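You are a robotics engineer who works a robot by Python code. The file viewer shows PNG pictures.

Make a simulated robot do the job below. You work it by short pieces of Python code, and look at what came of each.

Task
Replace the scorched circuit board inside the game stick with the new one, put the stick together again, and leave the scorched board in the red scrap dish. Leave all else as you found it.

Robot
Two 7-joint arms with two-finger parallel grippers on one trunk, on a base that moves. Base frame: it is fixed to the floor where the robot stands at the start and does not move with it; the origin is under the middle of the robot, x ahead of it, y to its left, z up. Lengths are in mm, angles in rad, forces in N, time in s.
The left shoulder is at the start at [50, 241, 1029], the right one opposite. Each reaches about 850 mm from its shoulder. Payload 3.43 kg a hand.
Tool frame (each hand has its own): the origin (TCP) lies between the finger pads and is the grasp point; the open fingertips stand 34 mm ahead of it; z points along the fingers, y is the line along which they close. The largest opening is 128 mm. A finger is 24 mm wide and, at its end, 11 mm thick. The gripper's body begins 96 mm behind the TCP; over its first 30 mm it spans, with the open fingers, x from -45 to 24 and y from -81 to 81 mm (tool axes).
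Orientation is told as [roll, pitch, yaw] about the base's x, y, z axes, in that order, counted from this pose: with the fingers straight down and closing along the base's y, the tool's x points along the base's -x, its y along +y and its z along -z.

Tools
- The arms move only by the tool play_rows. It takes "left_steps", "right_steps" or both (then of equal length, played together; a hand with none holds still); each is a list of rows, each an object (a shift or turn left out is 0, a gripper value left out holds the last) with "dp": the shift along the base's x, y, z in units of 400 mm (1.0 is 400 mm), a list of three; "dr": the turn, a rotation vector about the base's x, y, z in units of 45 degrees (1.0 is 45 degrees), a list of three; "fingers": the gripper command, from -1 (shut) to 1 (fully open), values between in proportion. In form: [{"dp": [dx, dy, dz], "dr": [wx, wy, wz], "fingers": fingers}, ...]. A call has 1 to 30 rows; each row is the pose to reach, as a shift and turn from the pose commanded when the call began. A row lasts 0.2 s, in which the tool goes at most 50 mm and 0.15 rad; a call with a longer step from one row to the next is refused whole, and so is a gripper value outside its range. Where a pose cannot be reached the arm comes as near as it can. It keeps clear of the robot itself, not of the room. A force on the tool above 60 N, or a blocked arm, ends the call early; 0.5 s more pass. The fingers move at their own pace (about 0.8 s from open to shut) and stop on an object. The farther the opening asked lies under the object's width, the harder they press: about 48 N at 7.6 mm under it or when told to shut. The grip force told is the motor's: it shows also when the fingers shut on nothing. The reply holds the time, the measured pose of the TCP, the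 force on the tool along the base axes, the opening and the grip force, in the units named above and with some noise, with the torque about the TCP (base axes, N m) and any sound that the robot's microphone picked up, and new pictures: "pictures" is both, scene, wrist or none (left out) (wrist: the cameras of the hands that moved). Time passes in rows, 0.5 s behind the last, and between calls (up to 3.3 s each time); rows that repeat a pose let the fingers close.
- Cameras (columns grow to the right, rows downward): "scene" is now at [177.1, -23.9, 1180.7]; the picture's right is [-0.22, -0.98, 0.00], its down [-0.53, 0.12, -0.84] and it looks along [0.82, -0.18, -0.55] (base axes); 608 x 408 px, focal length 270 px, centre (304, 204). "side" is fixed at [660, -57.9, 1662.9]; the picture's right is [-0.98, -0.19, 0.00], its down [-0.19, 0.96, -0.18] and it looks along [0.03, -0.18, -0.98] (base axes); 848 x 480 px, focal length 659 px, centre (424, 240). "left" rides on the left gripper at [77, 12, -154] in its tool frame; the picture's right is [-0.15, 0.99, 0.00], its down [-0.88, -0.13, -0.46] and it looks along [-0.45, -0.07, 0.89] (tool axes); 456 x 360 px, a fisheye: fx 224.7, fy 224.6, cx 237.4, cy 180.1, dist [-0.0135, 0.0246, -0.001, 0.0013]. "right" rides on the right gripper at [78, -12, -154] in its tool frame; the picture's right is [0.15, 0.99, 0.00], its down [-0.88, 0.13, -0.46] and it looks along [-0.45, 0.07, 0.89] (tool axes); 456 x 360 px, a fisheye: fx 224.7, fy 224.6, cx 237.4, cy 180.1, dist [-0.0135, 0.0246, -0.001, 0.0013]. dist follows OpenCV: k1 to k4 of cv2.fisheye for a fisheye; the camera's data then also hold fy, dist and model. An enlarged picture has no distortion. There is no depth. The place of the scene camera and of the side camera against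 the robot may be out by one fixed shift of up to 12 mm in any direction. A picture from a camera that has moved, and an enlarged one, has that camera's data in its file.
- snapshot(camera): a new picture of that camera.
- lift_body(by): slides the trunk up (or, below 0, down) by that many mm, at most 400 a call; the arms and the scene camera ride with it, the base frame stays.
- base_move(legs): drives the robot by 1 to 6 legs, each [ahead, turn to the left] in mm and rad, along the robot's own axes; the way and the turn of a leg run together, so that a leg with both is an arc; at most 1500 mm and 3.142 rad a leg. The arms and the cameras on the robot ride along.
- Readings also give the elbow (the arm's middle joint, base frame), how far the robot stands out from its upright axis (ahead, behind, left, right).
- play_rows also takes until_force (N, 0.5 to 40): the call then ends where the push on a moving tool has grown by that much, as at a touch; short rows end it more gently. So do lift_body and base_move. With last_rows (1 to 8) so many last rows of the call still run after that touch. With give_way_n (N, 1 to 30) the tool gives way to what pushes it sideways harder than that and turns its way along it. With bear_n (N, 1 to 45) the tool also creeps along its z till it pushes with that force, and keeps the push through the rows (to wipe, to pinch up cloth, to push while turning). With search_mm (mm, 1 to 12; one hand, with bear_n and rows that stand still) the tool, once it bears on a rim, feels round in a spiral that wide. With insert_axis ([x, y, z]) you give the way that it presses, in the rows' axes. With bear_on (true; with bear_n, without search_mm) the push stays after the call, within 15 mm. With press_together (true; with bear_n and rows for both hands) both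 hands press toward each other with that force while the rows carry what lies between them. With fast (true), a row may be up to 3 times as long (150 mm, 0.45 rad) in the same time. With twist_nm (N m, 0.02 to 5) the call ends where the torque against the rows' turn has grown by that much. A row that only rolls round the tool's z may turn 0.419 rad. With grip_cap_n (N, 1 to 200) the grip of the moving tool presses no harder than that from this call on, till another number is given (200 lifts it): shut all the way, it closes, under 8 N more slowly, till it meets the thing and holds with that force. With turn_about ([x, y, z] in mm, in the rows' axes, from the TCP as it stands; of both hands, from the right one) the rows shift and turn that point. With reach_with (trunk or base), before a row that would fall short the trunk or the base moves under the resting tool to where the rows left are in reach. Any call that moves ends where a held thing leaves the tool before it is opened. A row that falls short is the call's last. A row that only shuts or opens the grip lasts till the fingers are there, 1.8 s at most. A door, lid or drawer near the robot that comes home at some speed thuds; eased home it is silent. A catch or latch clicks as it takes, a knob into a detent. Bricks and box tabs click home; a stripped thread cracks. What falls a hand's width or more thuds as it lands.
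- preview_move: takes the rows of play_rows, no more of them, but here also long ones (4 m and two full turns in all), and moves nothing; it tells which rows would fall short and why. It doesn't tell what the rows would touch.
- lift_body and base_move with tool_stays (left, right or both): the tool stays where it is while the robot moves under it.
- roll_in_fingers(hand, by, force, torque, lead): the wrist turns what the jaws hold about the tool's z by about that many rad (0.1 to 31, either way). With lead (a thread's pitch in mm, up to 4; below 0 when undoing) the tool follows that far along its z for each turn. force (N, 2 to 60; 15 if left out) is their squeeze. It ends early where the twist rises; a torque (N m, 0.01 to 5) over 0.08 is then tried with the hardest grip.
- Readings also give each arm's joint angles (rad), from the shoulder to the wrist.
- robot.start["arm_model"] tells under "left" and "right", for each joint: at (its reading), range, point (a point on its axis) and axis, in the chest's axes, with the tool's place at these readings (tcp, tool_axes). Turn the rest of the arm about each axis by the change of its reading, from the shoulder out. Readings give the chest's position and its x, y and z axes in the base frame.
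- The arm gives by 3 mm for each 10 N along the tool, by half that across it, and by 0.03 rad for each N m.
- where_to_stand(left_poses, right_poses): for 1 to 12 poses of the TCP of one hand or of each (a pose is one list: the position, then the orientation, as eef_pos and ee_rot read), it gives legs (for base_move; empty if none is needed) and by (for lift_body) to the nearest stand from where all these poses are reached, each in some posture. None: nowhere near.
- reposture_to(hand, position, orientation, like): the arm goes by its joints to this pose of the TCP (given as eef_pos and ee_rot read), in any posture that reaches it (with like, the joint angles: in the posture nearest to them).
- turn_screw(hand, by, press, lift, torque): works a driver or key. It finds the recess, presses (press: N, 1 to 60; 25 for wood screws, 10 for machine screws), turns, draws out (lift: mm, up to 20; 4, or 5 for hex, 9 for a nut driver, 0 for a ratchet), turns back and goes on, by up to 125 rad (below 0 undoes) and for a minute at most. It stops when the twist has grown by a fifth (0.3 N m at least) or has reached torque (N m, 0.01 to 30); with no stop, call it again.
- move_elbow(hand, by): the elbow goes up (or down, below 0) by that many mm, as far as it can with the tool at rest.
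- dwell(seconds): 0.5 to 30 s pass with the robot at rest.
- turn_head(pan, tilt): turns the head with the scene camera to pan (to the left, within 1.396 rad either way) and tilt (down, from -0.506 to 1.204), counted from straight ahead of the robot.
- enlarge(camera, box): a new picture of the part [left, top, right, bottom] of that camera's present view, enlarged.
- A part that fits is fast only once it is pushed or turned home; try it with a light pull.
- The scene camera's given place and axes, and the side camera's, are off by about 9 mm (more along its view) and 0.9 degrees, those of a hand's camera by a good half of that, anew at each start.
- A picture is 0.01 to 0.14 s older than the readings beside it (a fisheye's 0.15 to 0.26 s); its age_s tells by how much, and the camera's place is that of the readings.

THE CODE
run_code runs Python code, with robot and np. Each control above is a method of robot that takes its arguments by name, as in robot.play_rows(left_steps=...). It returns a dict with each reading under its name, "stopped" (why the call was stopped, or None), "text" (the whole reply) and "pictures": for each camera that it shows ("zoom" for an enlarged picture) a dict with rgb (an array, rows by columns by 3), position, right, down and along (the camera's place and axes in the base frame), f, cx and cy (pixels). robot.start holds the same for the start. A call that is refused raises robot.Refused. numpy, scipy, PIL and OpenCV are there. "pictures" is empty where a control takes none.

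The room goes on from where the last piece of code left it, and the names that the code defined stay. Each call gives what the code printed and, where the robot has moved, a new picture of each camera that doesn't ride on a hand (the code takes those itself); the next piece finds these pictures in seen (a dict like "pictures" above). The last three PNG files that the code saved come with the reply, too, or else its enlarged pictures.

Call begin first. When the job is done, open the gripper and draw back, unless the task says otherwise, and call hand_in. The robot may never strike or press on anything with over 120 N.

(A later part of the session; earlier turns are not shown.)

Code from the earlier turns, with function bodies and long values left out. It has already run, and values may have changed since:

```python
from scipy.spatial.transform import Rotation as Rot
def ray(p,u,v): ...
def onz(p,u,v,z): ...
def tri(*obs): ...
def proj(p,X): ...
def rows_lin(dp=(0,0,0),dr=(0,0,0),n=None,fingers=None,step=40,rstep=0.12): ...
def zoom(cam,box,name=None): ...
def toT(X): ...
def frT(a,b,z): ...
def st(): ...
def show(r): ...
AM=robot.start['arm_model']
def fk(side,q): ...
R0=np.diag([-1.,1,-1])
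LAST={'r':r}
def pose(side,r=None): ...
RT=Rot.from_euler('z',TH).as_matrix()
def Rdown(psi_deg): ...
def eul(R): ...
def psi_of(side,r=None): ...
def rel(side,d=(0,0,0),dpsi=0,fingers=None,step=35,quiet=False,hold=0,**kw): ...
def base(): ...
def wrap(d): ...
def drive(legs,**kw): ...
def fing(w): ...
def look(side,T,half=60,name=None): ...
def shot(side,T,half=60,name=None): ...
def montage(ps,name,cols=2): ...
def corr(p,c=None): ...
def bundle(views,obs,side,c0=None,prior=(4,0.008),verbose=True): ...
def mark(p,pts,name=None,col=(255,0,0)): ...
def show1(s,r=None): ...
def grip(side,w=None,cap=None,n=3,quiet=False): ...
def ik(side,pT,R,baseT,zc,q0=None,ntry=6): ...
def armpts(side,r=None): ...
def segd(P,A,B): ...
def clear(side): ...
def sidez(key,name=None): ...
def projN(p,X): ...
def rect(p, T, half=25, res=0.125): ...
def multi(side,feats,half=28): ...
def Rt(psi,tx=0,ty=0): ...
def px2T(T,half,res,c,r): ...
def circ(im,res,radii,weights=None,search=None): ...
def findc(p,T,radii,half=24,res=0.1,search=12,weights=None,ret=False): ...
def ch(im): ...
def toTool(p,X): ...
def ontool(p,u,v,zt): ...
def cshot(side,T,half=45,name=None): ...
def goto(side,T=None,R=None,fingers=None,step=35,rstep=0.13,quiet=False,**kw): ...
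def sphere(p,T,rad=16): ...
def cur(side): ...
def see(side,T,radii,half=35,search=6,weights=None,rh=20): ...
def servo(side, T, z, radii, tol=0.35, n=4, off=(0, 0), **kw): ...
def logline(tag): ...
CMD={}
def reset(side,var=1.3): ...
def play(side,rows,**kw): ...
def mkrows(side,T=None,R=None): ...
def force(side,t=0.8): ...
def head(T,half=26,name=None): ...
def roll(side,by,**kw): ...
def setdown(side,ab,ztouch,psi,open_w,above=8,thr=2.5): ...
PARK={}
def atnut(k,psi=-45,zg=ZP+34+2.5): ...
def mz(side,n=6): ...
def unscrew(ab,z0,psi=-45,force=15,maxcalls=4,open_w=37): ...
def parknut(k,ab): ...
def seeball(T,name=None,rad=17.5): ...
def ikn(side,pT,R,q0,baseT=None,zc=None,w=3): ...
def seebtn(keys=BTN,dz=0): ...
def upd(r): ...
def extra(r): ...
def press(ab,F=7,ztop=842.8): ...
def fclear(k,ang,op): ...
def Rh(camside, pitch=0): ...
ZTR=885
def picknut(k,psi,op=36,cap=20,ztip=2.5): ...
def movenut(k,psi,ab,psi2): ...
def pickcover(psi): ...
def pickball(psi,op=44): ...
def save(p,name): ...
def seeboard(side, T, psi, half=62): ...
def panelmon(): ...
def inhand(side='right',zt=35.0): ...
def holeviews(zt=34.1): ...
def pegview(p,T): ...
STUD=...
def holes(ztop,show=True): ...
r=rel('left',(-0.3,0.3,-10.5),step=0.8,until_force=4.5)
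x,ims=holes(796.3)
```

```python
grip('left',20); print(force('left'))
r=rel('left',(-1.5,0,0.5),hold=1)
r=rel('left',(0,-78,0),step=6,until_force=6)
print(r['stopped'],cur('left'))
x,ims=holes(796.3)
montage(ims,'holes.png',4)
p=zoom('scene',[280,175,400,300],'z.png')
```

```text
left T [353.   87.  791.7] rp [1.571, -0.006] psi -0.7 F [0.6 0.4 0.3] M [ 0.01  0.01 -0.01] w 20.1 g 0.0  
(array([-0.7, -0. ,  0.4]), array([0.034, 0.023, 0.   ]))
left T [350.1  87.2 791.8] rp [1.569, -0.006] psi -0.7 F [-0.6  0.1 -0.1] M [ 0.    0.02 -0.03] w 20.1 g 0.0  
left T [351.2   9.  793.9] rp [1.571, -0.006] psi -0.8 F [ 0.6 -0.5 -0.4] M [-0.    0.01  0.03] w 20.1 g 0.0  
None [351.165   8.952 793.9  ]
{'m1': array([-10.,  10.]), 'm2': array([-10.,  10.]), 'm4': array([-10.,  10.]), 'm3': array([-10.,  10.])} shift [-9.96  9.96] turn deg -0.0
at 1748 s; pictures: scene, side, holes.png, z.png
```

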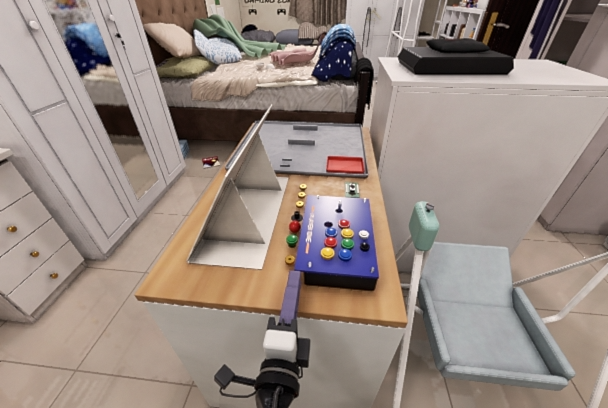

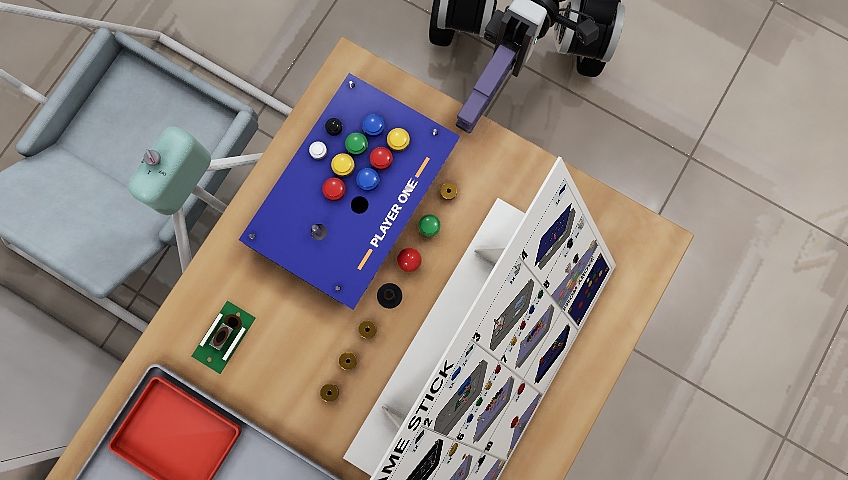

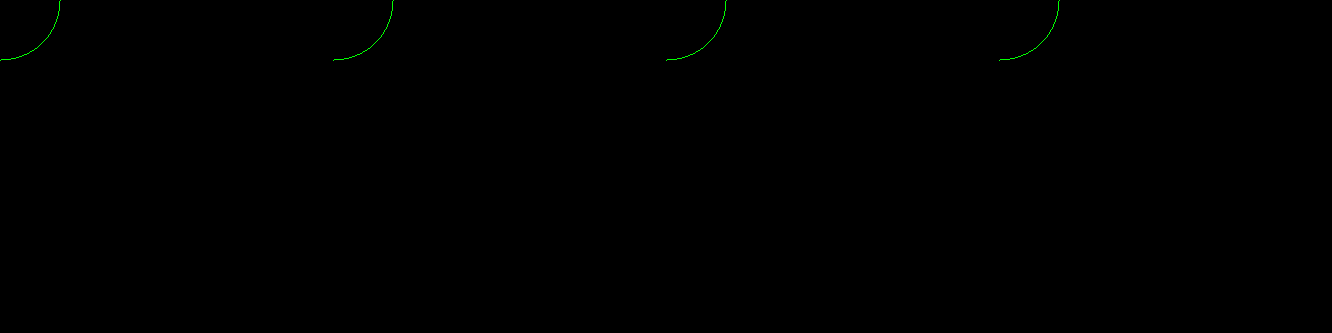

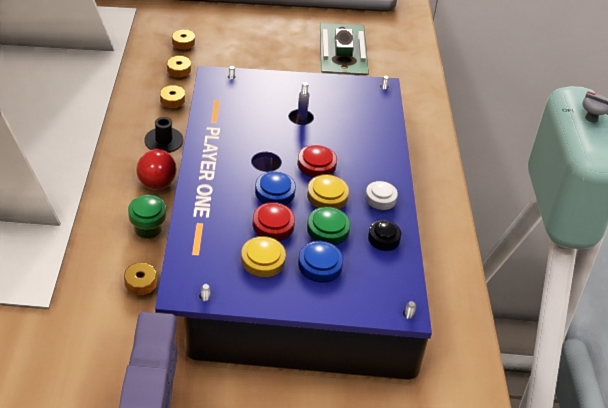

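```python
sd=robot.snapshot(camera='side')['pictures']['side']
x,ims=holes(796.3); montage(ims,'holes.png',4)
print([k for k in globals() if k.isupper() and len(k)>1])
r=LAST['r']
for k in r:
    if k not in('text','pictures'): print(k, r[k])
print(base())
print({k:robot.start[k] for k in robot.start if 'left' in k})
```

```text
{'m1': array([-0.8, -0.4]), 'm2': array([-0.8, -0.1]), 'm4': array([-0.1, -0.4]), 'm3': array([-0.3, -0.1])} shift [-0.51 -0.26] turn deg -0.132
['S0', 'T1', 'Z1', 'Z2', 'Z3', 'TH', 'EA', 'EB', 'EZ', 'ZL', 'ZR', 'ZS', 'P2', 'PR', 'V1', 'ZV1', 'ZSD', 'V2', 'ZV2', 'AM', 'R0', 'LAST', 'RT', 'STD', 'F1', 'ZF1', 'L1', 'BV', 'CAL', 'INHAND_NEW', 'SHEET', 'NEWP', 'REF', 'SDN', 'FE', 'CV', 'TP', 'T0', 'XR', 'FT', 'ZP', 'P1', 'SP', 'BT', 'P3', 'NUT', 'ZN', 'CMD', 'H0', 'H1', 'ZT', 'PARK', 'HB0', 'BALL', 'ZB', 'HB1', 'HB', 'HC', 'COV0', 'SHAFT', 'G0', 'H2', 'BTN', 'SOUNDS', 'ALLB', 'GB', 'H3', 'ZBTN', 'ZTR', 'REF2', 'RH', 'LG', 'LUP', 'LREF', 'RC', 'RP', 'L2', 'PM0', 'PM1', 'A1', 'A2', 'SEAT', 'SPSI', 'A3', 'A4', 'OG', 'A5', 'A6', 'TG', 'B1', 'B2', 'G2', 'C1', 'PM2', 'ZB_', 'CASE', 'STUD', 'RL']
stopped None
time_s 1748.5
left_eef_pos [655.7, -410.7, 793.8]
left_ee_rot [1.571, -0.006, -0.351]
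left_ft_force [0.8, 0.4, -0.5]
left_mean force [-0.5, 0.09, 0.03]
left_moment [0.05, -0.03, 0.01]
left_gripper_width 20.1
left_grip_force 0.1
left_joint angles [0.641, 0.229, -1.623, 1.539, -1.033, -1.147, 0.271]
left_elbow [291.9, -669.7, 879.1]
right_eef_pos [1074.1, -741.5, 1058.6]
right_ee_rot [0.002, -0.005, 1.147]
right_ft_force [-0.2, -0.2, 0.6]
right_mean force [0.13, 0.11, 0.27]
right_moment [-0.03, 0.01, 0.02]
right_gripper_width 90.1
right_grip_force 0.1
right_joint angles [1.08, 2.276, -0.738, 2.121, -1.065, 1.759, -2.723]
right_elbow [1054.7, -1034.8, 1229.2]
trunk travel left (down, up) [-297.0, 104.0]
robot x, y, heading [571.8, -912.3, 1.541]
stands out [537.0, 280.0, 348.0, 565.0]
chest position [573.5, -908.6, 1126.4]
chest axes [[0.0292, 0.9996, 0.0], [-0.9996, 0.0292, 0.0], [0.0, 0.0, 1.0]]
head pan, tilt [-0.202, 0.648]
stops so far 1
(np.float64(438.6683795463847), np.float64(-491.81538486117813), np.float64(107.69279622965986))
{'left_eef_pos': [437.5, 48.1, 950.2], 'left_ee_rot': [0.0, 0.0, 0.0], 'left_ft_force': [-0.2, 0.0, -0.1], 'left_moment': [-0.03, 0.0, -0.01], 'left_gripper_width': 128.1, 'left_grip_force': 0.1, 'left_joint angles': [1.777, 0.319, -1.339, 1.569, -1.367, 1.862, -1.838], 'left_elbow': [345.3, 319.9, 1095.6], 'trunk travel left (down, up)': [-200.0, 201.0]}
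at 1748 s; pictures: scene, side, holes.png
```

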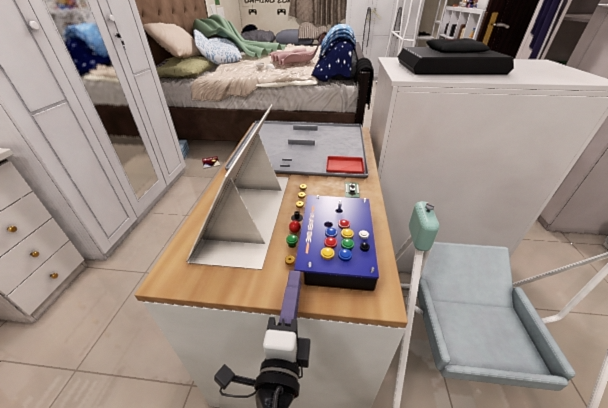

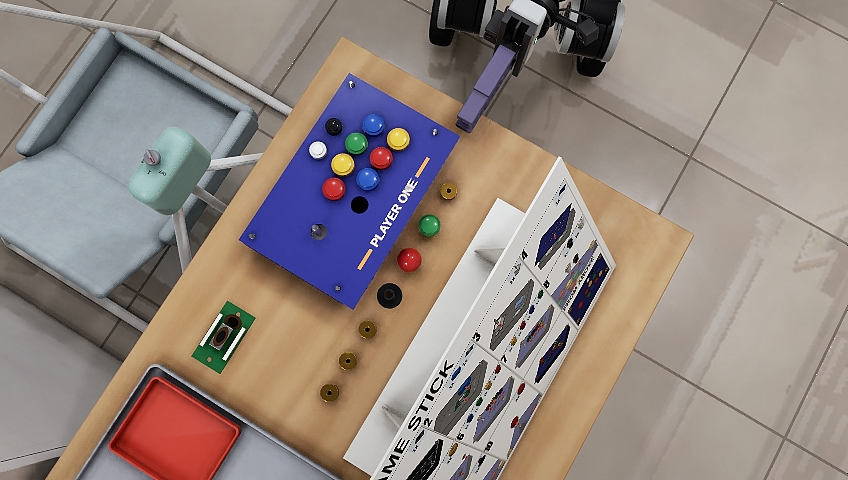

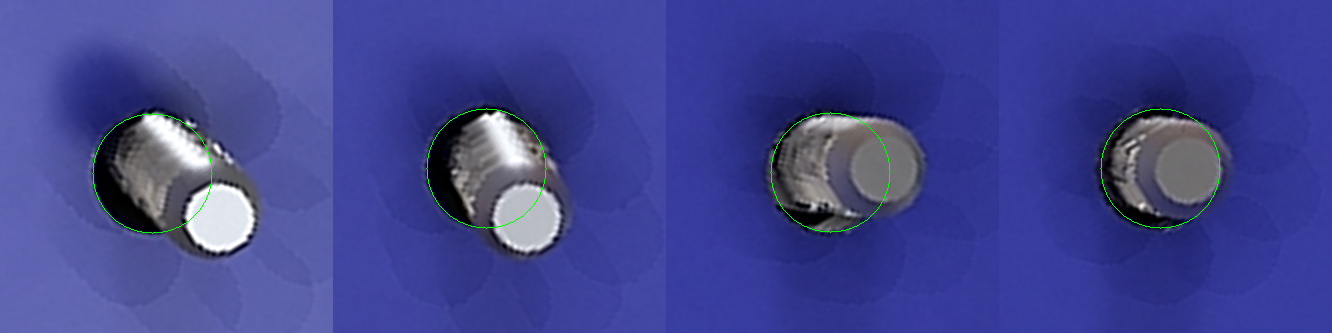

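```python
rel('left',(0,-35,8),step=12,quiet=True)
rel('left',(-10,-20,190),step=25)
dp,dr=mkrows('left',(40,-200,1000),Rdown(60))
rows=rows_lin(dp,dr,step=30,rstep=0.1)
print(len(rows)); pv=robot.preview_move(left_steps=rows); print(pv['text'])
```

```text
left T [341.  -45.3 990.2] rp [1.569, -0.006] psi -0.8 F [ 0.3 -1.3  0.4] M [-0.02  0.02  0.01] w 20.1 g 0.0  
19
every row is in reach
at 1751 s; pictures: scene, side
```

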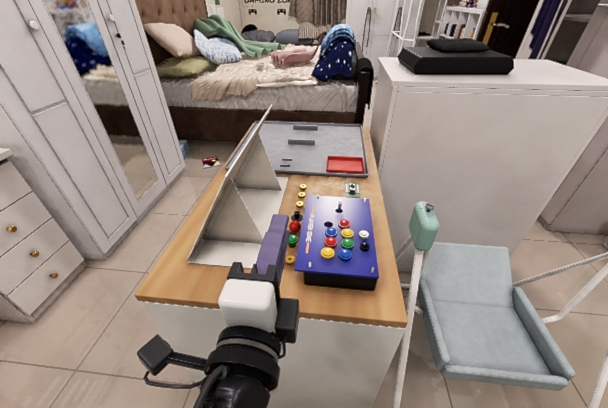

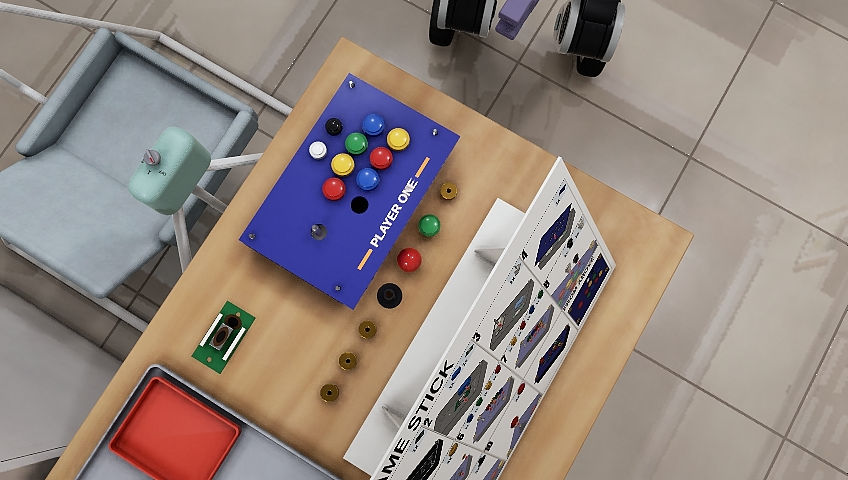

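```python
goto('left',(40,-200,1000),Rdown(60),step=30,rstep=0.1)
r=drive([(0,3.3),(200,0)])
reset('left'); reset('right'); print(base(),cur('right'),cur('left'))
def shoulder():
    a,b,h=base(); h=np.radians(h); return np.array([a+50*np.cos(h)+241*np.sin(h), b+50*np.sin(h)-241*np.cos(h)])
s=shoulder(); print(s,{k:round(np.linalg.norm(np.array(v[:2])-s)) for k,v in {**STUD,**PARK}.items()})
```

```text
left T [  40.8 -197.6 1001.5] rp [-0.002, -0.001] psi 59.9 F [0.  0.  0.8] M [-0.01  0.01  0.01] w 20.1 g 0.2  
t 1759.7 stop None | base T [ 368. -309.] head 111.2 chest z 1126.5
  left T [-43.8 -44.9 999.9] rot [-0.001, 0.002, 0.769] F [-0.8, 0.1, -0.2] M [-0.04, 0.02, 0.01] w 20.1 g 0.1
  right T [ 766.7   40.8 1059.4] rot [0.002, -0.004, 1.212] F [0.3, 0.1, 0.0] M [0.0, -0.02, -0.01] w 90.1 g 0.0

(np.float64(368.40496311788513), np.float64(-308.54876948403097), np.float64(111.24513455947097)) [ 766.685   40.778 1059.4  ] [-43.775 -44.889 999.9  ]
[ 574.908 -174.618] {'m1': 252, 'm2': 312, 'm4': 498, 'm3': 531, 'n2': 628, 'n1': 389, 'ball': 485, 'cover': 534, 'n4': 673, 'n3': 583, 'g1': 438, 'new': 664, 'old': 641}
at 1760 s; pictures: scene, side
```

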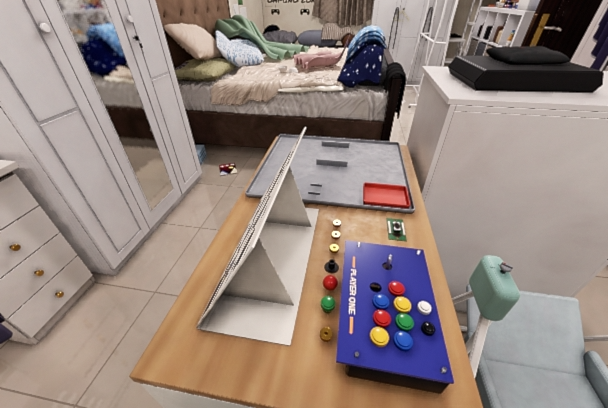

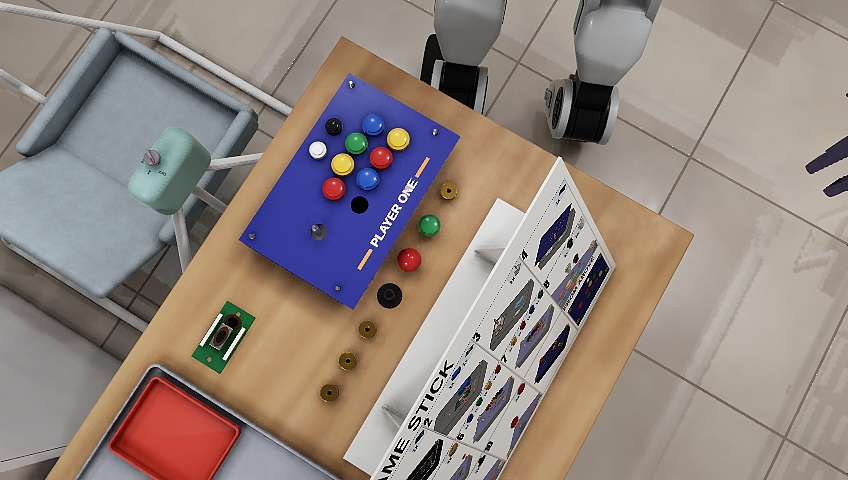

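```python
print(np.round(AM['right']['range'],2)); print(LAST['r']['right_joint angles'],psi_of('right',LAST['r']))
q=LAST['r']['right_joint angles']
for T,psi in [((600,190,1000),-45),((450,170,950),-90),((327,125,885),-135),((327,125,885),-180),((327,125,777),-180),((400,90,885),-90),((517,70,885),0),((517,70,885),90),((517,70,833),135)]:
    e,q,el=ikn('right',T,Rdown(psi),q); print(T,psi,e,q,el)
```

```text
[[-1.15  2.97]
 [-0.4   2.57]
 [-2.57  2.57]
 [ 0.03  2.51]
 [-2.86  2.86]
 [-2.01  2.01]
 [-3.    3.  ]]
[1.08, 2.276, -0.738, 2.121, -1.065, 1.759, -2.723] 88.84248476985577
(600, 190, 1000) -45 0.1 [-0.18   2.566 -0.128  1.926 -0.636  1.027 -0.311] [ 711.  -51. 1377.]
Traceback (most recent call last):
  File "code120", line 5, in <module>
    e,q,el=ikn('right',T,Rdown(psi),q); print(T,psi,e,q,el)
           ~~~^^^^^^^^^^^^^^^^^^^^^^^^
  File "code50", line 8, in ikn
    s=least_squares(f,q0,bounds=(rg[:,0],rg[:,1])); pts=fk(side,s.x)[2]
ValueError: Initial guess is outside of provided bounds
at 1760 s; pictures: none, as the robot has not moved
```

```python
rg=np.array(AM['right']['range'])
QS=np.array([1.87,1.36,-1.45,1.38,-1.59,2.0,0])
for T,psi in [((520,280,1000),-45),((450,170,950),-90),((327,125,885),-135),((327,125,885),-180),((327,125,777),-180),((400,90,885),-90),((517,70,885),0),((517,70,885),90),((517,70,833),135),((382,71,833),135)]:
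    e,q,el=ikn('right',T,Rdown(psi),QS); print(T,psi,e,q,el)
for T,psi in [((620,220,1030),0),((520,280,1000),-45)]:
    dp,dr=mkrows('right',T,Rdown(psi)); print(robot.preview_move(right_steps=rows_lin(dp,dr))['text'])
```

```text
(520, 280, 1000) -45 0.0 [ 1.773  0.985 -1.513  1.515 -1.47   1.802  0.13 ] [ 739.   86. 1165.]
(450, 170, 950) -90 0.0 [ 1.724  0.983 -1.562  1.967 -1.439  1.664  1.361] [ 738.   88. 1155.]
(327, 125, 885) -135 0.0 [ 1.619  0.603 -1.645  1.894 -1.548  1.513  2.444] [ 627.  131. 1138.]
(327, 125, 885) -180 0.2 [ 2.27   0.282 -2.462  1.893 -0.96   0.858  3.002] [ 557.   77. 1308.]
(327, 125, 777) -180 0.1 [ 0.806  0.461 -0.988  1.824 -2.202  1.865  3.002] [612.  69. 937.]
(400, 90, 885) -90 0.0 [ 1.627  0.847 -1.654  2.182 -1.564  1.516  1.704] [ 700.  110. 1137.]
(517, 70, 885) 0 0.0 [ 1.635  1.312 -1.664  2.426 -1.583  1.538 -0.087] [ 814.   24. 1131.]
(517, 70, 885) 90 0.0 [ 1.635  1.312 -1.664  2.426 -1.583  1.538 -1.658] [ 814.   24. 1131.]
(517, 70, 833) 135 42.6 [-0.55   2.566 -0.12   2.303 -0.748  0.382  3.002] [ 679.   29. 1337.]
(382, 71, 833) 135 102.3 [ 2.096  0.531 -2.566  1.832 -0.664  0.842  3.002] [ 624.  107. 1249.]
every row is in reach
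every row is in reach
at 1760 s; pictures: scene, side
```

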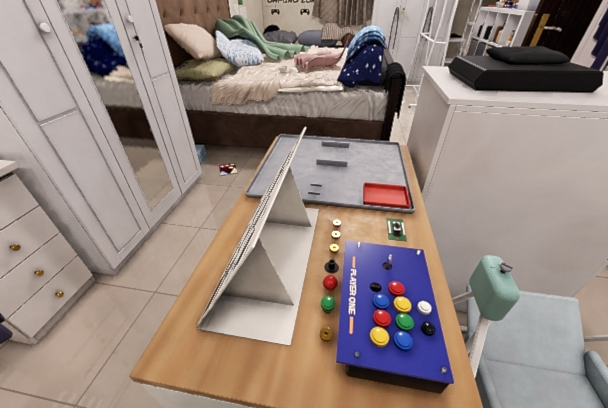

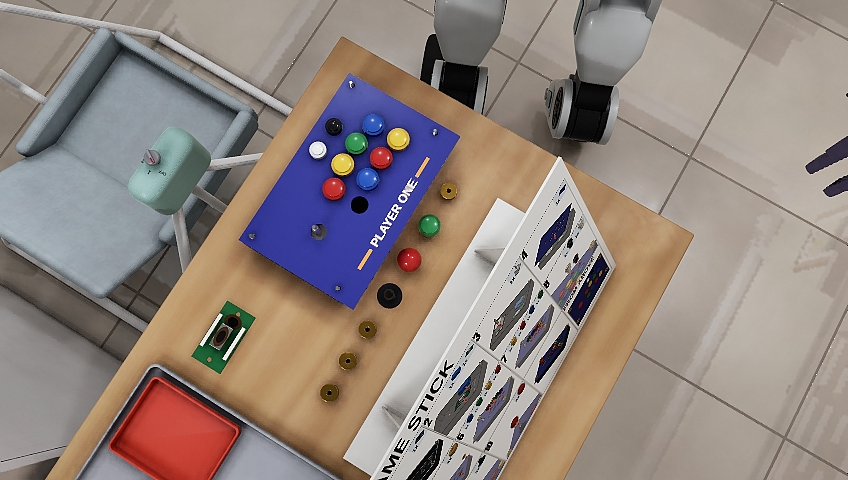

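```python
goto('right',(620,230,1050),Rdown(45),fingers=fing(36),step=30)
def erot(R): return list(Rot.from_matrix(R@R0.T).as_euler('xyz'))
e,q,el=ikn('right',(560,270,1040),Rdown(45),QS); print(e,q,el)
r=upd(robot.reposture_to(hand='right',position=list(frT(560,270,1040)),orientation=erot(Rdown(45)),like=list(q))); reset('right'); show1('right'); clear('right')
goto('right',(500,160,930),Rdown(90),step=25); clear('right')
```

```text
right T [ 619.   231.9 1052.7] rp [0.005, -0.004] psi 45.2 F [-0.2  0.2  1. ] M [0.06 0.02 0.04] w 36.0 g 0.4  
0.0 [ 1.841  1.05  -1.467  1.512 -1.45   1.915 -1.497] [ 760.   71. 1172.]
right T [ 559.9  271.1 1038.3] rp [0.0, 0.003] psi 44.8 F [-0.1  0.3  0.2] M [ 0.01 -0.02 -0.04] w 36.0 g 0.2  
right axis distance to sheet: upper 460.0 fore 429.0 hand 339.0 elbow [ 762.   70. 1179.] q [1.89, 1.061, -1.539, 1.518, -1.424, 1.887, -1.496]
right T [498.3 159.3 933.4] rp [0.002, 0.002] psi 90.5 F [ 0.4 -0.2  0. ] M [ 0.02  0.02 -0.01] w 36.0 g 0.0  
right axis distance to sheet: upper 462.0 fore 319.0 hand 278.0 elbow [ 783.   58. 1147.] q [1.691, 1.154, -1.578, 2.073, -1.477, 1.635, -1.855]
at 1769 s; pictures: scene, side
```

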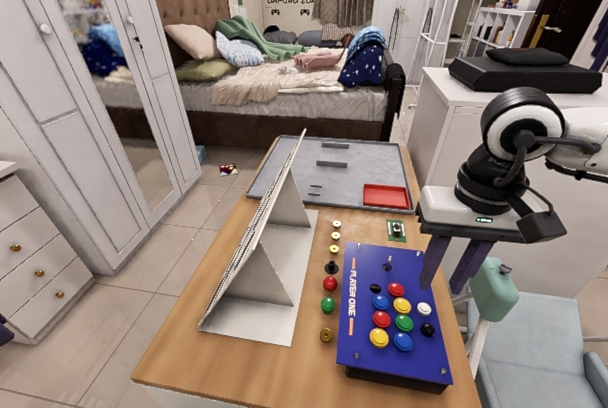

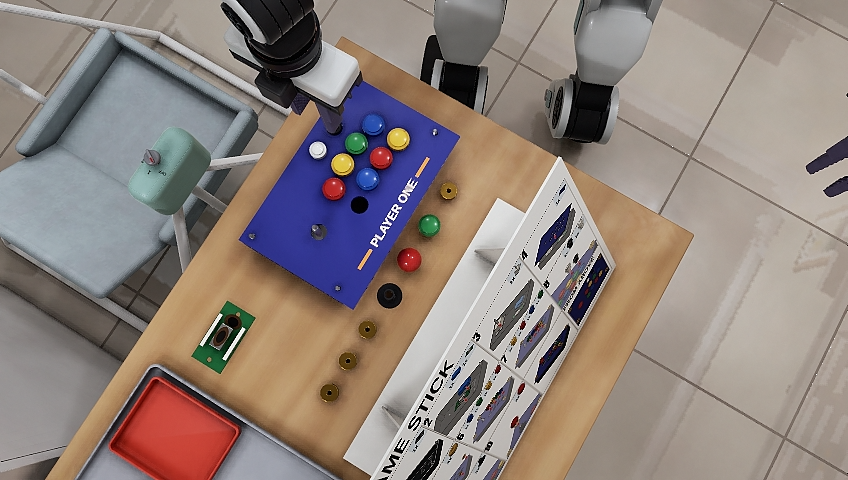

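```python
goto('right',(515.5,73,885),Rdown(135),step=20); clear('right')
goto('right',(515.5,73,848),Rdown(135),step=8)
def seestud(ab,z=806.3,rad=(2.0,)):
    p=cshot('right',(*ab,z),22); X,s,im=findc(p,(*ab,z),rad,half=10,res=0.05,search=6)
    return X,toTool(p,frT(*X)),s,im,p
X,t,s,im,p=seestud((515.5,73)); print(X,t,s)
X2,t2,s2,im2,p2=seestud((515.5,73)); print(X2,t2,s2)
montage([im,np.asarray(p['rgb'])],'st.png',2)
```

```text
right T [517.1  72.9 884.5] rp [0.001, -0.002] psi 135.0 F [-0.2 -0.5 -0.5] M [ 0.   -0.03  0.03] w 36.0 g 0.1  
right axis distance to sheet: upper 462.0 fore 317.0 hand 297.0 elbow [ 815.   26. 1128.] q [1.566, 1.306, -1.6, 2.41, -1.599, 1.546, -2.45]
right T [516.3  70.8 848.5] rp [0.002, -0.001] psi 134.9 F [-0.1  0.6 -0.5] M [ 0.02  0.03 -0.01] w 36.0 g 0.0  
[519.675  69.825 806.3  ] [ 3.263 -1.74  42.59 ] 0.6027380228042603
[519.725  69.825 806.3  ] [ 3.255 -1.686 42.59 ] 0.6273213624954224
at 1773 s; pictures: scene, side, st.png
```

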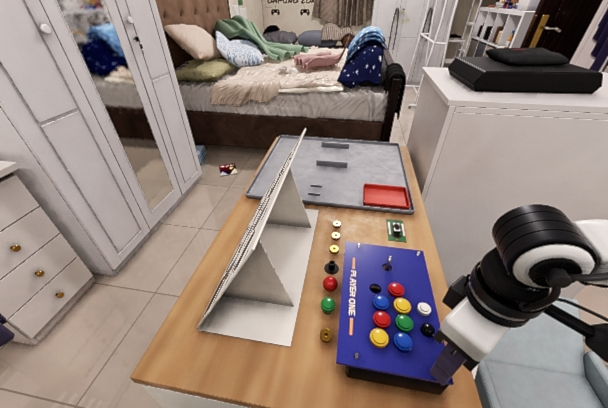

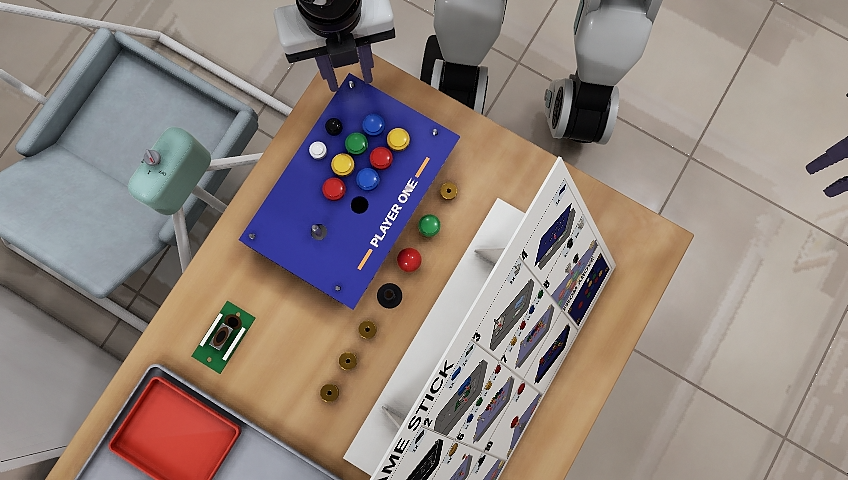

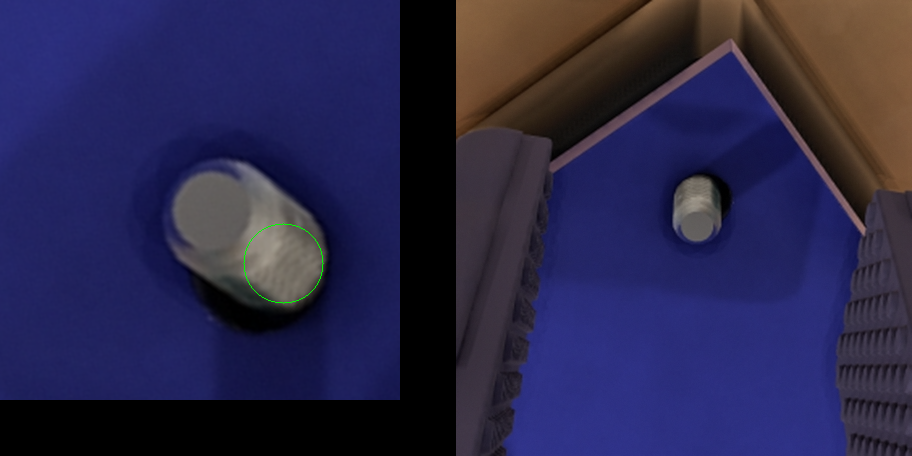

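```python
def seestud(ab,z=806.3,rad=(1.95,),search=2.0):
    p=cshot('right',(*ab,z),22); X,s,im=findc(p,(*ab,z),rad,half=10,res=0.05,search=search)
    return X,toTool(p,frT(*X)),s,im,p
X,t,s,im0,p=seestud((516,72.5)); print(X,t,s)
SH={'m1':X.copy()}
goto('right',(515.5,73,ZTR),Rdown(135),step=15,quiet=True)
goto('right',(400,110,ZTR),Rdown(170),step=20); clear('right')
goto('right',(327,125.4,ZTR),Rdown(170),step=15); clear('right')
goto('right',(327,125.4,845),Rdown(170),step=10); clear('right')
X,t,s,im,p=see('right',PARK['n1'],(11.9,3.4)); print(X,t,s)
montage([im0,im,np.asarray(p['rgb'])],'st.png',3)
```

```text
[516.175  72.525 806.3  ] [-1.163 -1.077 42.6  ] 0.590404212474823
right T [399.  111.  885.1] rp [-0.003, 0.002] psi 170.0 F [-0.3  0.3  1. ] M [-0.05  0.   -0.01] w 36.0 g 0.0  
right axis distance to sheet: upper 448.0 fore 207.0 hand 176.0 elbow [ 698.  111. 1134.] q [1.611, 0.838, -1.637, 2.108, -1.569, 1.527, -2.899]
right T [327.1 125.9 883.5] rp [-0.001, 0.002] psi 169.9 F [-0.2 -0.3  0.1] M [0.01 0.   0.  ] w 36.0 g 0.0  
right axis distance to sheet: upper 412.0 fore 150.0 hand 105.0 elbow [ 627.  132. 1132.] q [1.593, 0.597, -1.623, 1.883, -1.566, 1.531, -2.88]
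right T [327.8 127.2 845.1] rp [-0.001, 0.002] psi 169.9 F [-0.1 -0.4  0.5] M [ 0.01  0.01 -0.04] w 36.0 g 0.0  
right axis distance to sheet: upper 408.0 fore 127.0 hand 107.0 elbow [ 627.  132. 1113.] q [1.524, 0.597, -1.667, 1.876, -1.644, 1.468, -2.88]
[326.8 125.1 752. ] [-0.767  2.321 93.396] 1.432826042175293
at 1779 s; pictures: scene, side, st.png
```

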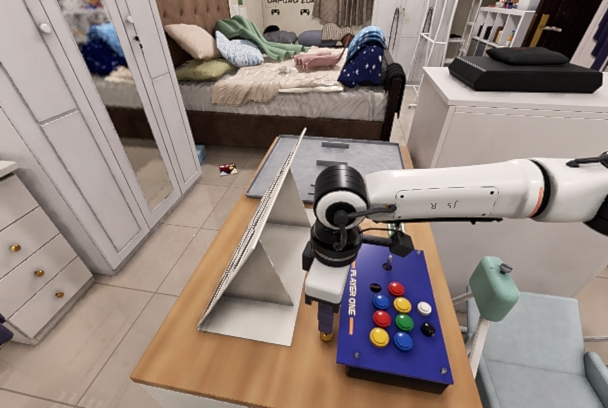

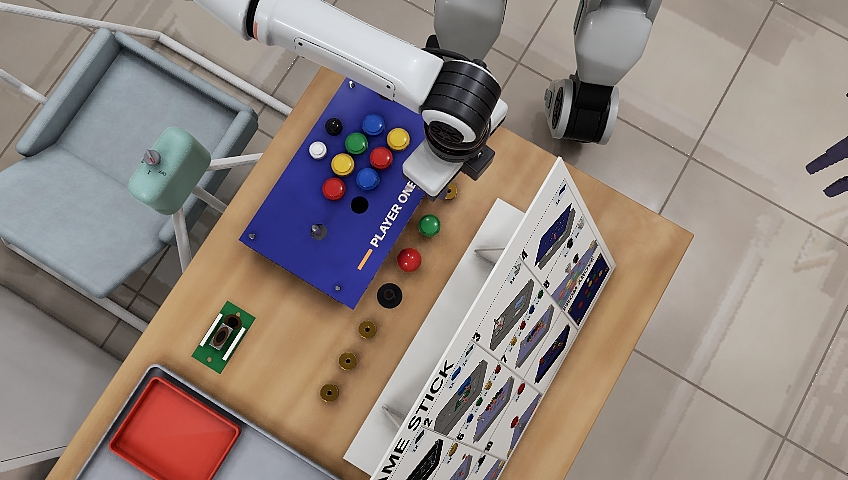

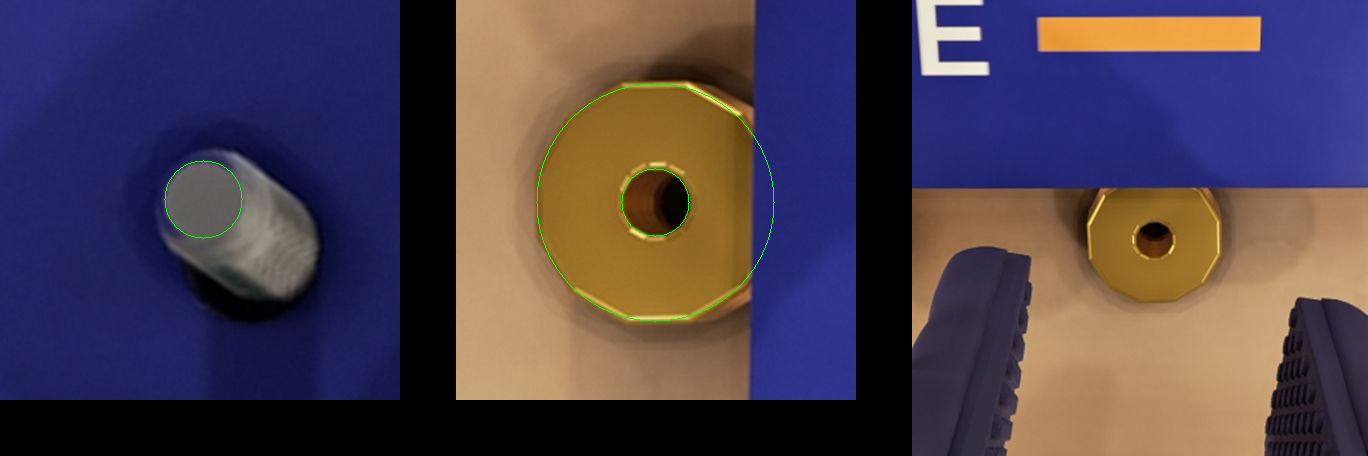

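```python
r=goto('right',(326.8,125.2,790),Rdown(170),step=5,until_force=4)
if not r['stopped']:
    X,t,s,im,p=see('right',PARK['n1'],(11.9,3.4)); print(X,t,s)
    r=goto('right',(X[0],X[1],776.5),Rdown(170),step=3,until_force=4)
    if not r['stopped']:
        grip('right',None,20); zg=cur('right')[2]
        X,t,s,im,p=see('right',PARK['n1'],(11.9,3.4)); print(X,t,s)
        montage([im,np.asarray(p['rgb'])],'st.png',2)
```

```text
right T [327.  124.7 788.7] rp [-0.001, 0.002] psi 169.9 F [-0.1  0.2 -0.2] M [-0.02 -0.02  0.03] w 36.0 g 0.1  
[325.6 125.8 752. ] [-1.822 -0.746 36.799] 1.041090488433838
right T [326.2 125.7 775. ] rp [-0.001, 0.002] psi 169.9 F [ 0.4 -0.5 -0.1] M [-0.01 -0.01  0.01] w 36.0 g 0.1  
right T [326.2 125.6 774.9] rp [-0.001, 0.002] psi 169.9 F [-0.4  0.2  0. ] M [-0.01 -0.   -0.01] w 23.8 g 16.7  
[326.  124.9 752. ] [-0.13   0.732 22.899] 0.8856407403945923
at 1786 s; pictures: scene, side, st.png
```

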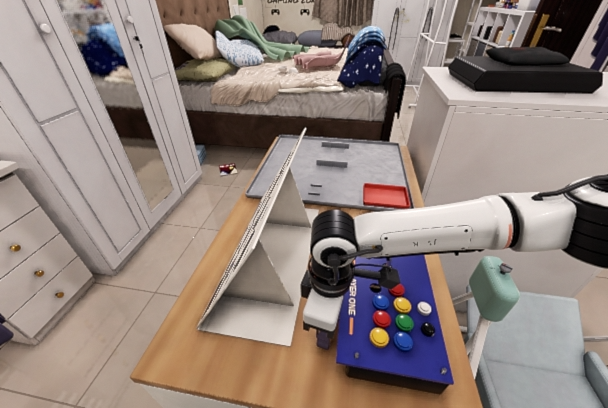

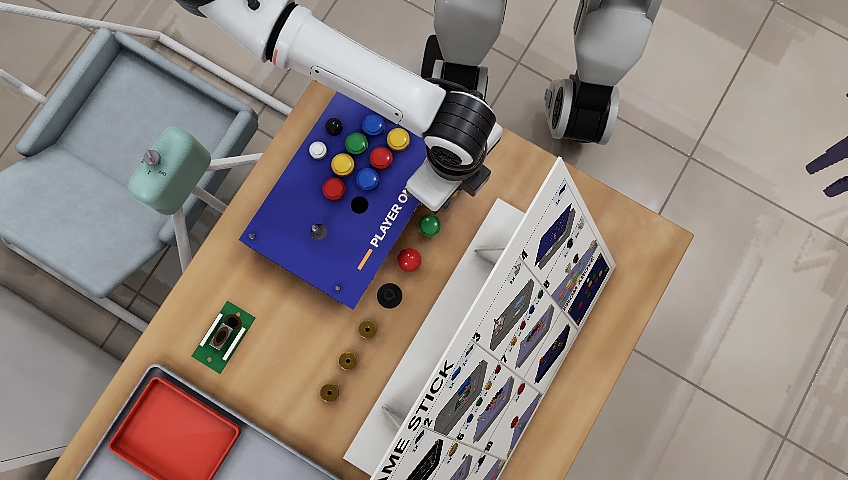

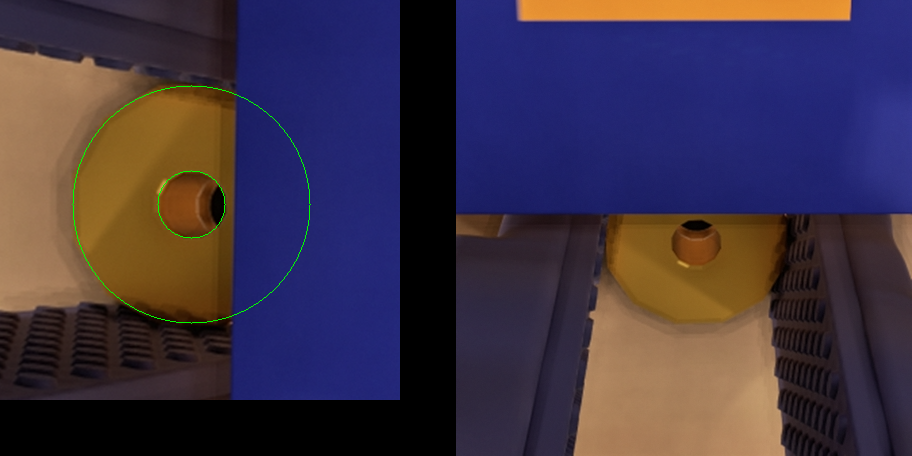

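```python
def nutintool(zt):
    tp,R=pose('right'); T=toT(tp+R@[0,0,zt]); X,t,s,im,p=see('right',T,(11.9,3.4),search=3); return t,s,im,p
def place_over(target,tin,psi,zgap,tol=0.5,n=4):
    # bring the tool point tin over target (a,b), at height target z + zgap
    R=Rdown(psi); off=RT.T@(R@np.array(tin)); T=np.array([target[0],target[1],target[2]+zgap])-off
    goto('right',T,R,step=6,quiet=True)
    for i in range(n):
        rr=[]
        for j in range(2):
            upd(robot.dwell(seconds=0.5)); tp,Rm=pose('right'); rr.append(toT(tp+Rm@np.array(tin)))
        e=np.mean(rr,0)-np.array([target[0],target[1],target[2]+zgap]); print('  err',e.round(2))
        if np.linalg.norm(e[:2])<tol or i==n-1: break
        rel('right',(-0.6*e[0],-0.6*e[1],0),hold=1,quiet=True)
    return e
rel('right',(0,0,12),step=3,quiet=True)
goto('right',(326,125.5,ZTR),Rdown(170),step=12,quiet=True)
goto('right',(516,72.5,ZTR),Rdown(135),step=20)
t,s,im,p=nutintool(22.9); print(t,s)
tin=np.array([t[0],t[1],34.9])
goto('right',(516,72.5,852),Rdown(135),step=10,quiet=True)
e=place_over(SH['m1'],tin,135,3.0)
r=rel('right',(0,0,-11),step=0.8,until_force=2.5)
print('nut underside z',cur('right')[2]-34.9, force('right'))
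t,s,im2,p2=nutintool(22.9); print(t,s)
montage([im,im2,np.asarray(p2['rgb'])],'st.png',3)
```

```text
right T [516.4  72.  884. ] rp [-0.004, 0.003] psi 135.1 F [-0.5 -0.6 -0.1] M [-0.02 -0.03  0.  ] w 23.8 g 16.4  
[ 0.029 -0.615 23.203] 1.0035566091537476
  err [-0.78 -0.7   1.25]
  err [ 1.37 -0.94  1.1 ]
  err [2.39 0.37 0.6 ]
  err [0.65 0.5  0.7 ]
right T [515.2  72.4 839.9] rp [0.003, -0.004] psi 135.1 F [-0.1  0.2 -0.4] M [ 0.02 -0.    0.01] w 23.8 g 16.5 STOP:stopped in row 9 (right hand): the force on the tool changed by as much as was asked; the commanded pose now l 
nut underside z 805.0 (array([1.4, 1.4, 1.2]), array([ 0.112, -0.077, -0.02 ]))
[ 1.276 -0.773 22.997] 1.2417305707931519
at 1804 s; pictures: scene, side, st.png
```

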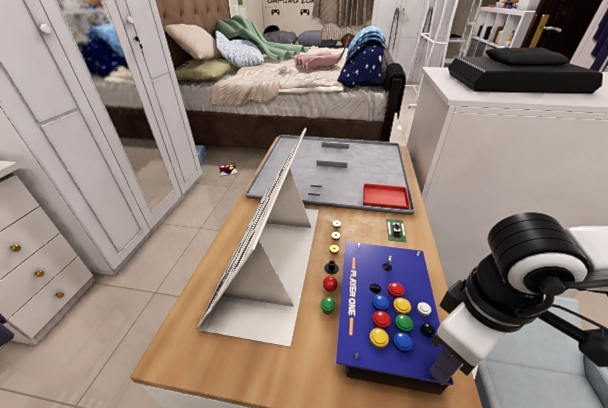

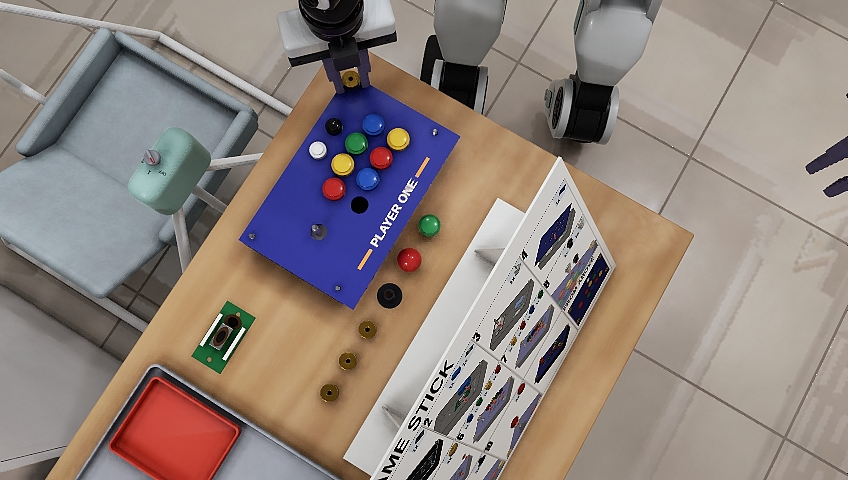

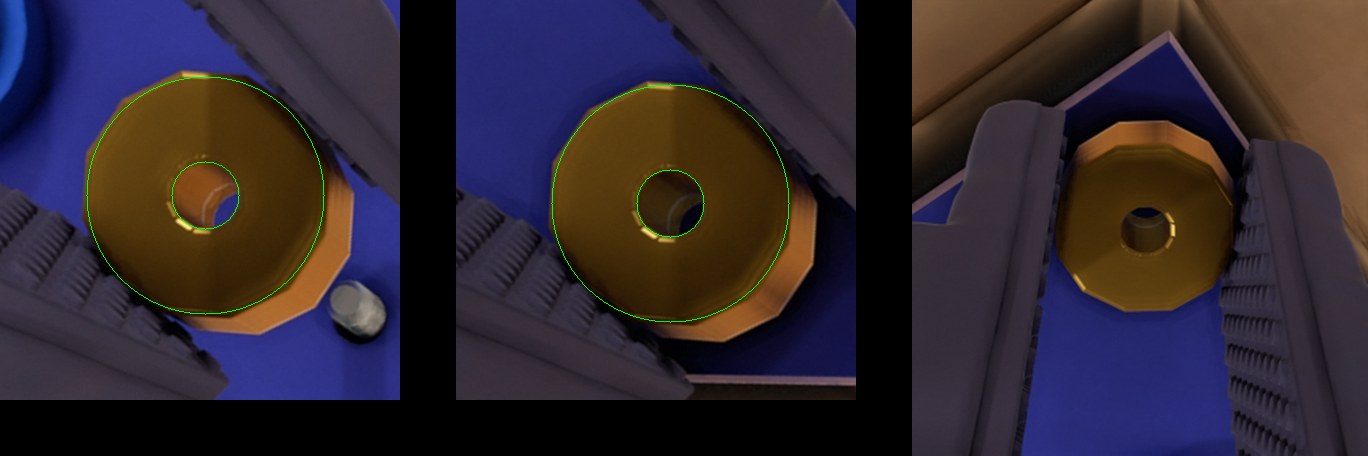

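```python
for pp in (p,p2):
    print((pp['R'].T@(np.array(pp['position'])-pp['tcp'])).round(2), toT(pp['tcp']).round(2), toT(pp['position']).round(2))
X,t,s,im,p=see('right',(*SH['m1'][:2],817),(11.9,3.4),search=3); print('hand cam: nut',X,'stud',SH['m1'])
T=np.array([*STUD['m1'][:2],817]); u,v=proj(sd,frT(*T)); ps=zoom('side',[u-71,v-40,u+71,v+40])
Xs,s,ims=findc(ps,T,(11.9,3.4),half=20,res=0.1,search=4); print('side cam: nut',Xs,'stud',STUD['m1'])
montage([im,ims],'st.png',2); print(force('right',1.5))
```

```text
[  76.93  -13.11 -152.57] [516.49  72.05 884.3 ] [ 579.55   27.03 1037.15]
[  77.13  -12.68 -150.  ] [514.91  72.02 840.2 ] [578.78  26.45 990.05]
hand cam: nut [516.225  71.675 817.   ] stud [516.175  72.525 806.3  ]
side cam: nut [516.451  69.188 817.   ] stud [517.101  70.238 806.3  ]
(array([1.7, 1.3, 1.4]), array([ 0.049, -0.078,  0.02 ]))
at 1806 s; pictures: scene, side, st.png
```

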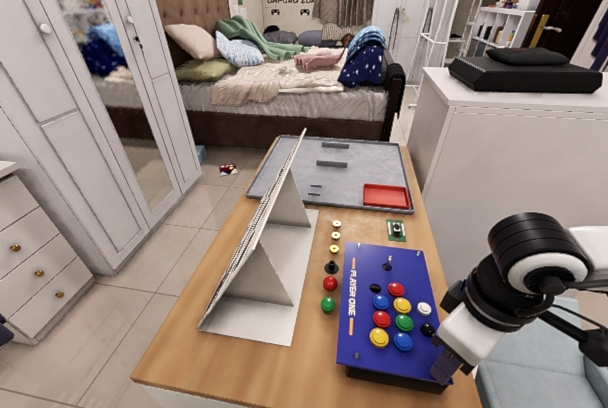

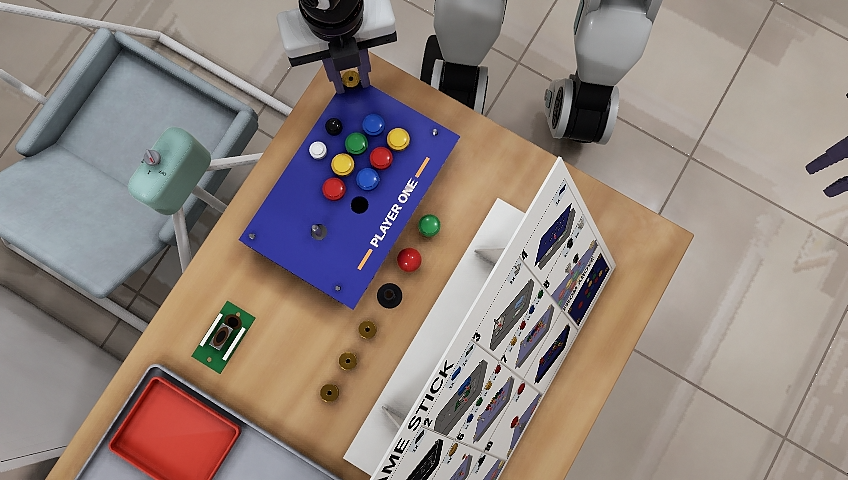

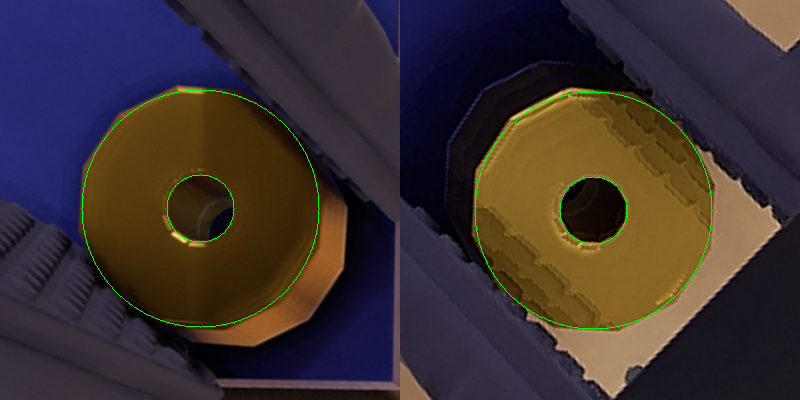

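```python
CAMT=np.array([77.0,-12.5,-152.0])
def campose():
    pic=robot.snapshot(camera='right')['pictures']['right']; return pic
hist=[]
def rawcam():
    pic=campose(); tp,R=pose('right'); c=np.array(pic['position']); hist.append(R.T@(c-tp)); return toT(c).round(2),(R.T@(c-tp)).round(2)
print(rawcam())
rel('right',(0.8,0.8,0),hold=1); print(force('right'),rawcam())
r=rel('right',(0,0,-7),step=0.7,until_force=3); print(force('right'),rawcam())
print('nut underside z',cur('right')[2]-34.9)
```

```text
(array([578.41,  25.37, 993.8 ]), array([  77.34,  -12.9 , -153.45]))
right T [514.3  71.1 840.6] rp [0.005, -0.002] psi 135.1 F [0.9 0.  0.8] M [ 0.03 -0.04  0.  ] w 23.8 g 16.7  
(array([ 0.4,  0.4, -0.3]), array([ 0.026, -0.012, -0.01 ])) (array([578.02,  26.18, 994.4 ]), array([  76.52,  -12.37, -154.02]))
right T [515.   72.5 839.1] rp [0.005, -0.002] psi 135.1 F [1.  0.2 0.4] M [-0.01 -0.03  0.  ] w 23.8 g 17.1 STOP:stopped in row 4 (right hand): the force on the tool changed by as much as was asked; the commanded pose now l 
(array([ 0.5, -1. , -0.7]), array([-0.006, -0.013,  0.01 ])) (array([579.31,  26.43, 995.2 ]), array([  77.86,  -11.93, -156.32]))
nut underside z 804.2
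at 1810 s; pictures: scene, side
```

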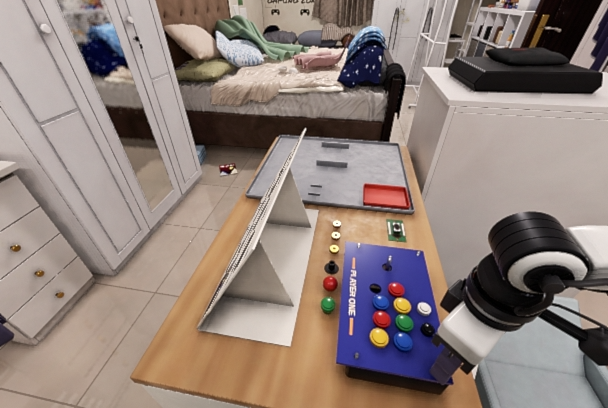

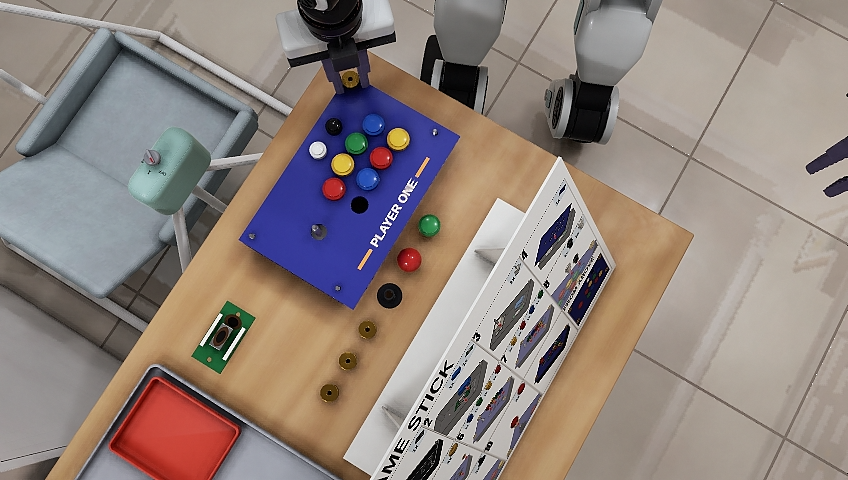

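```python
def sidenut(k,z):
    T=np.array([*STUD[k][:2],z]); u,v=proj(sd,frT(*T)); ps=zoom('side',[u-71,v-40,u+71,v+40])
    Xs,s,ims=findc(ps,T,(11.9,3.4),half=20,res=0.1,search=4); return (Xs-T)[:2].round(2),ims
print(CMD['right']['p'],sidenut('m1',817)[0])
for i in range(5):
    r=rel('right',(0,0,-1.0),hold=1,quiet=True); f=force('right'); d,ims=sidenut('m1',817)
    print(CMD['right']['p'].round(1),cur('right').round(1),f,d)
    if np.linalg.norm(f[0])>6: break
montage([ims],'st.png',1)
```

```text
[515.082  73.215 839.1  ] [-0.45 -0.35]
[515.   73.2 838.4] [514.2  72.8 838.9] (array([ 0.2, -0.3,  0.1]), array([-0.012, -0.026, -0.03 ])) [-0.75  0.05]
[514.9  73.1 837.7] [514.1  72.4 838.8] (array([-0.4,  0.5,  0. ]), array([ 0.013, -0.006,  0.02 ])) [-1.15  0.35]
[514.8  73.1 837.2] [514.1  72.4 838.8] (array([ 0.4,  0.3, -0.3]), array([0.006, 0.013, 0.01 ])) [-1.15  0.45]
[514.9  73.1 836.4] [515.9  73.1 837.4] (array([2.1, 0.6, 0.1]), array([-0.002, -0.085, -0.02 ])) [-1.75  1.05]
[515.   73.1 835.7] [515.9  73.1 837.4] (array([ 1.9, -0.5, -0.4]), array([ 0.008, -0.082,  0.   ])) [-1.75  1.05]
at 1816 s; pictures: scene, side, st.png
```

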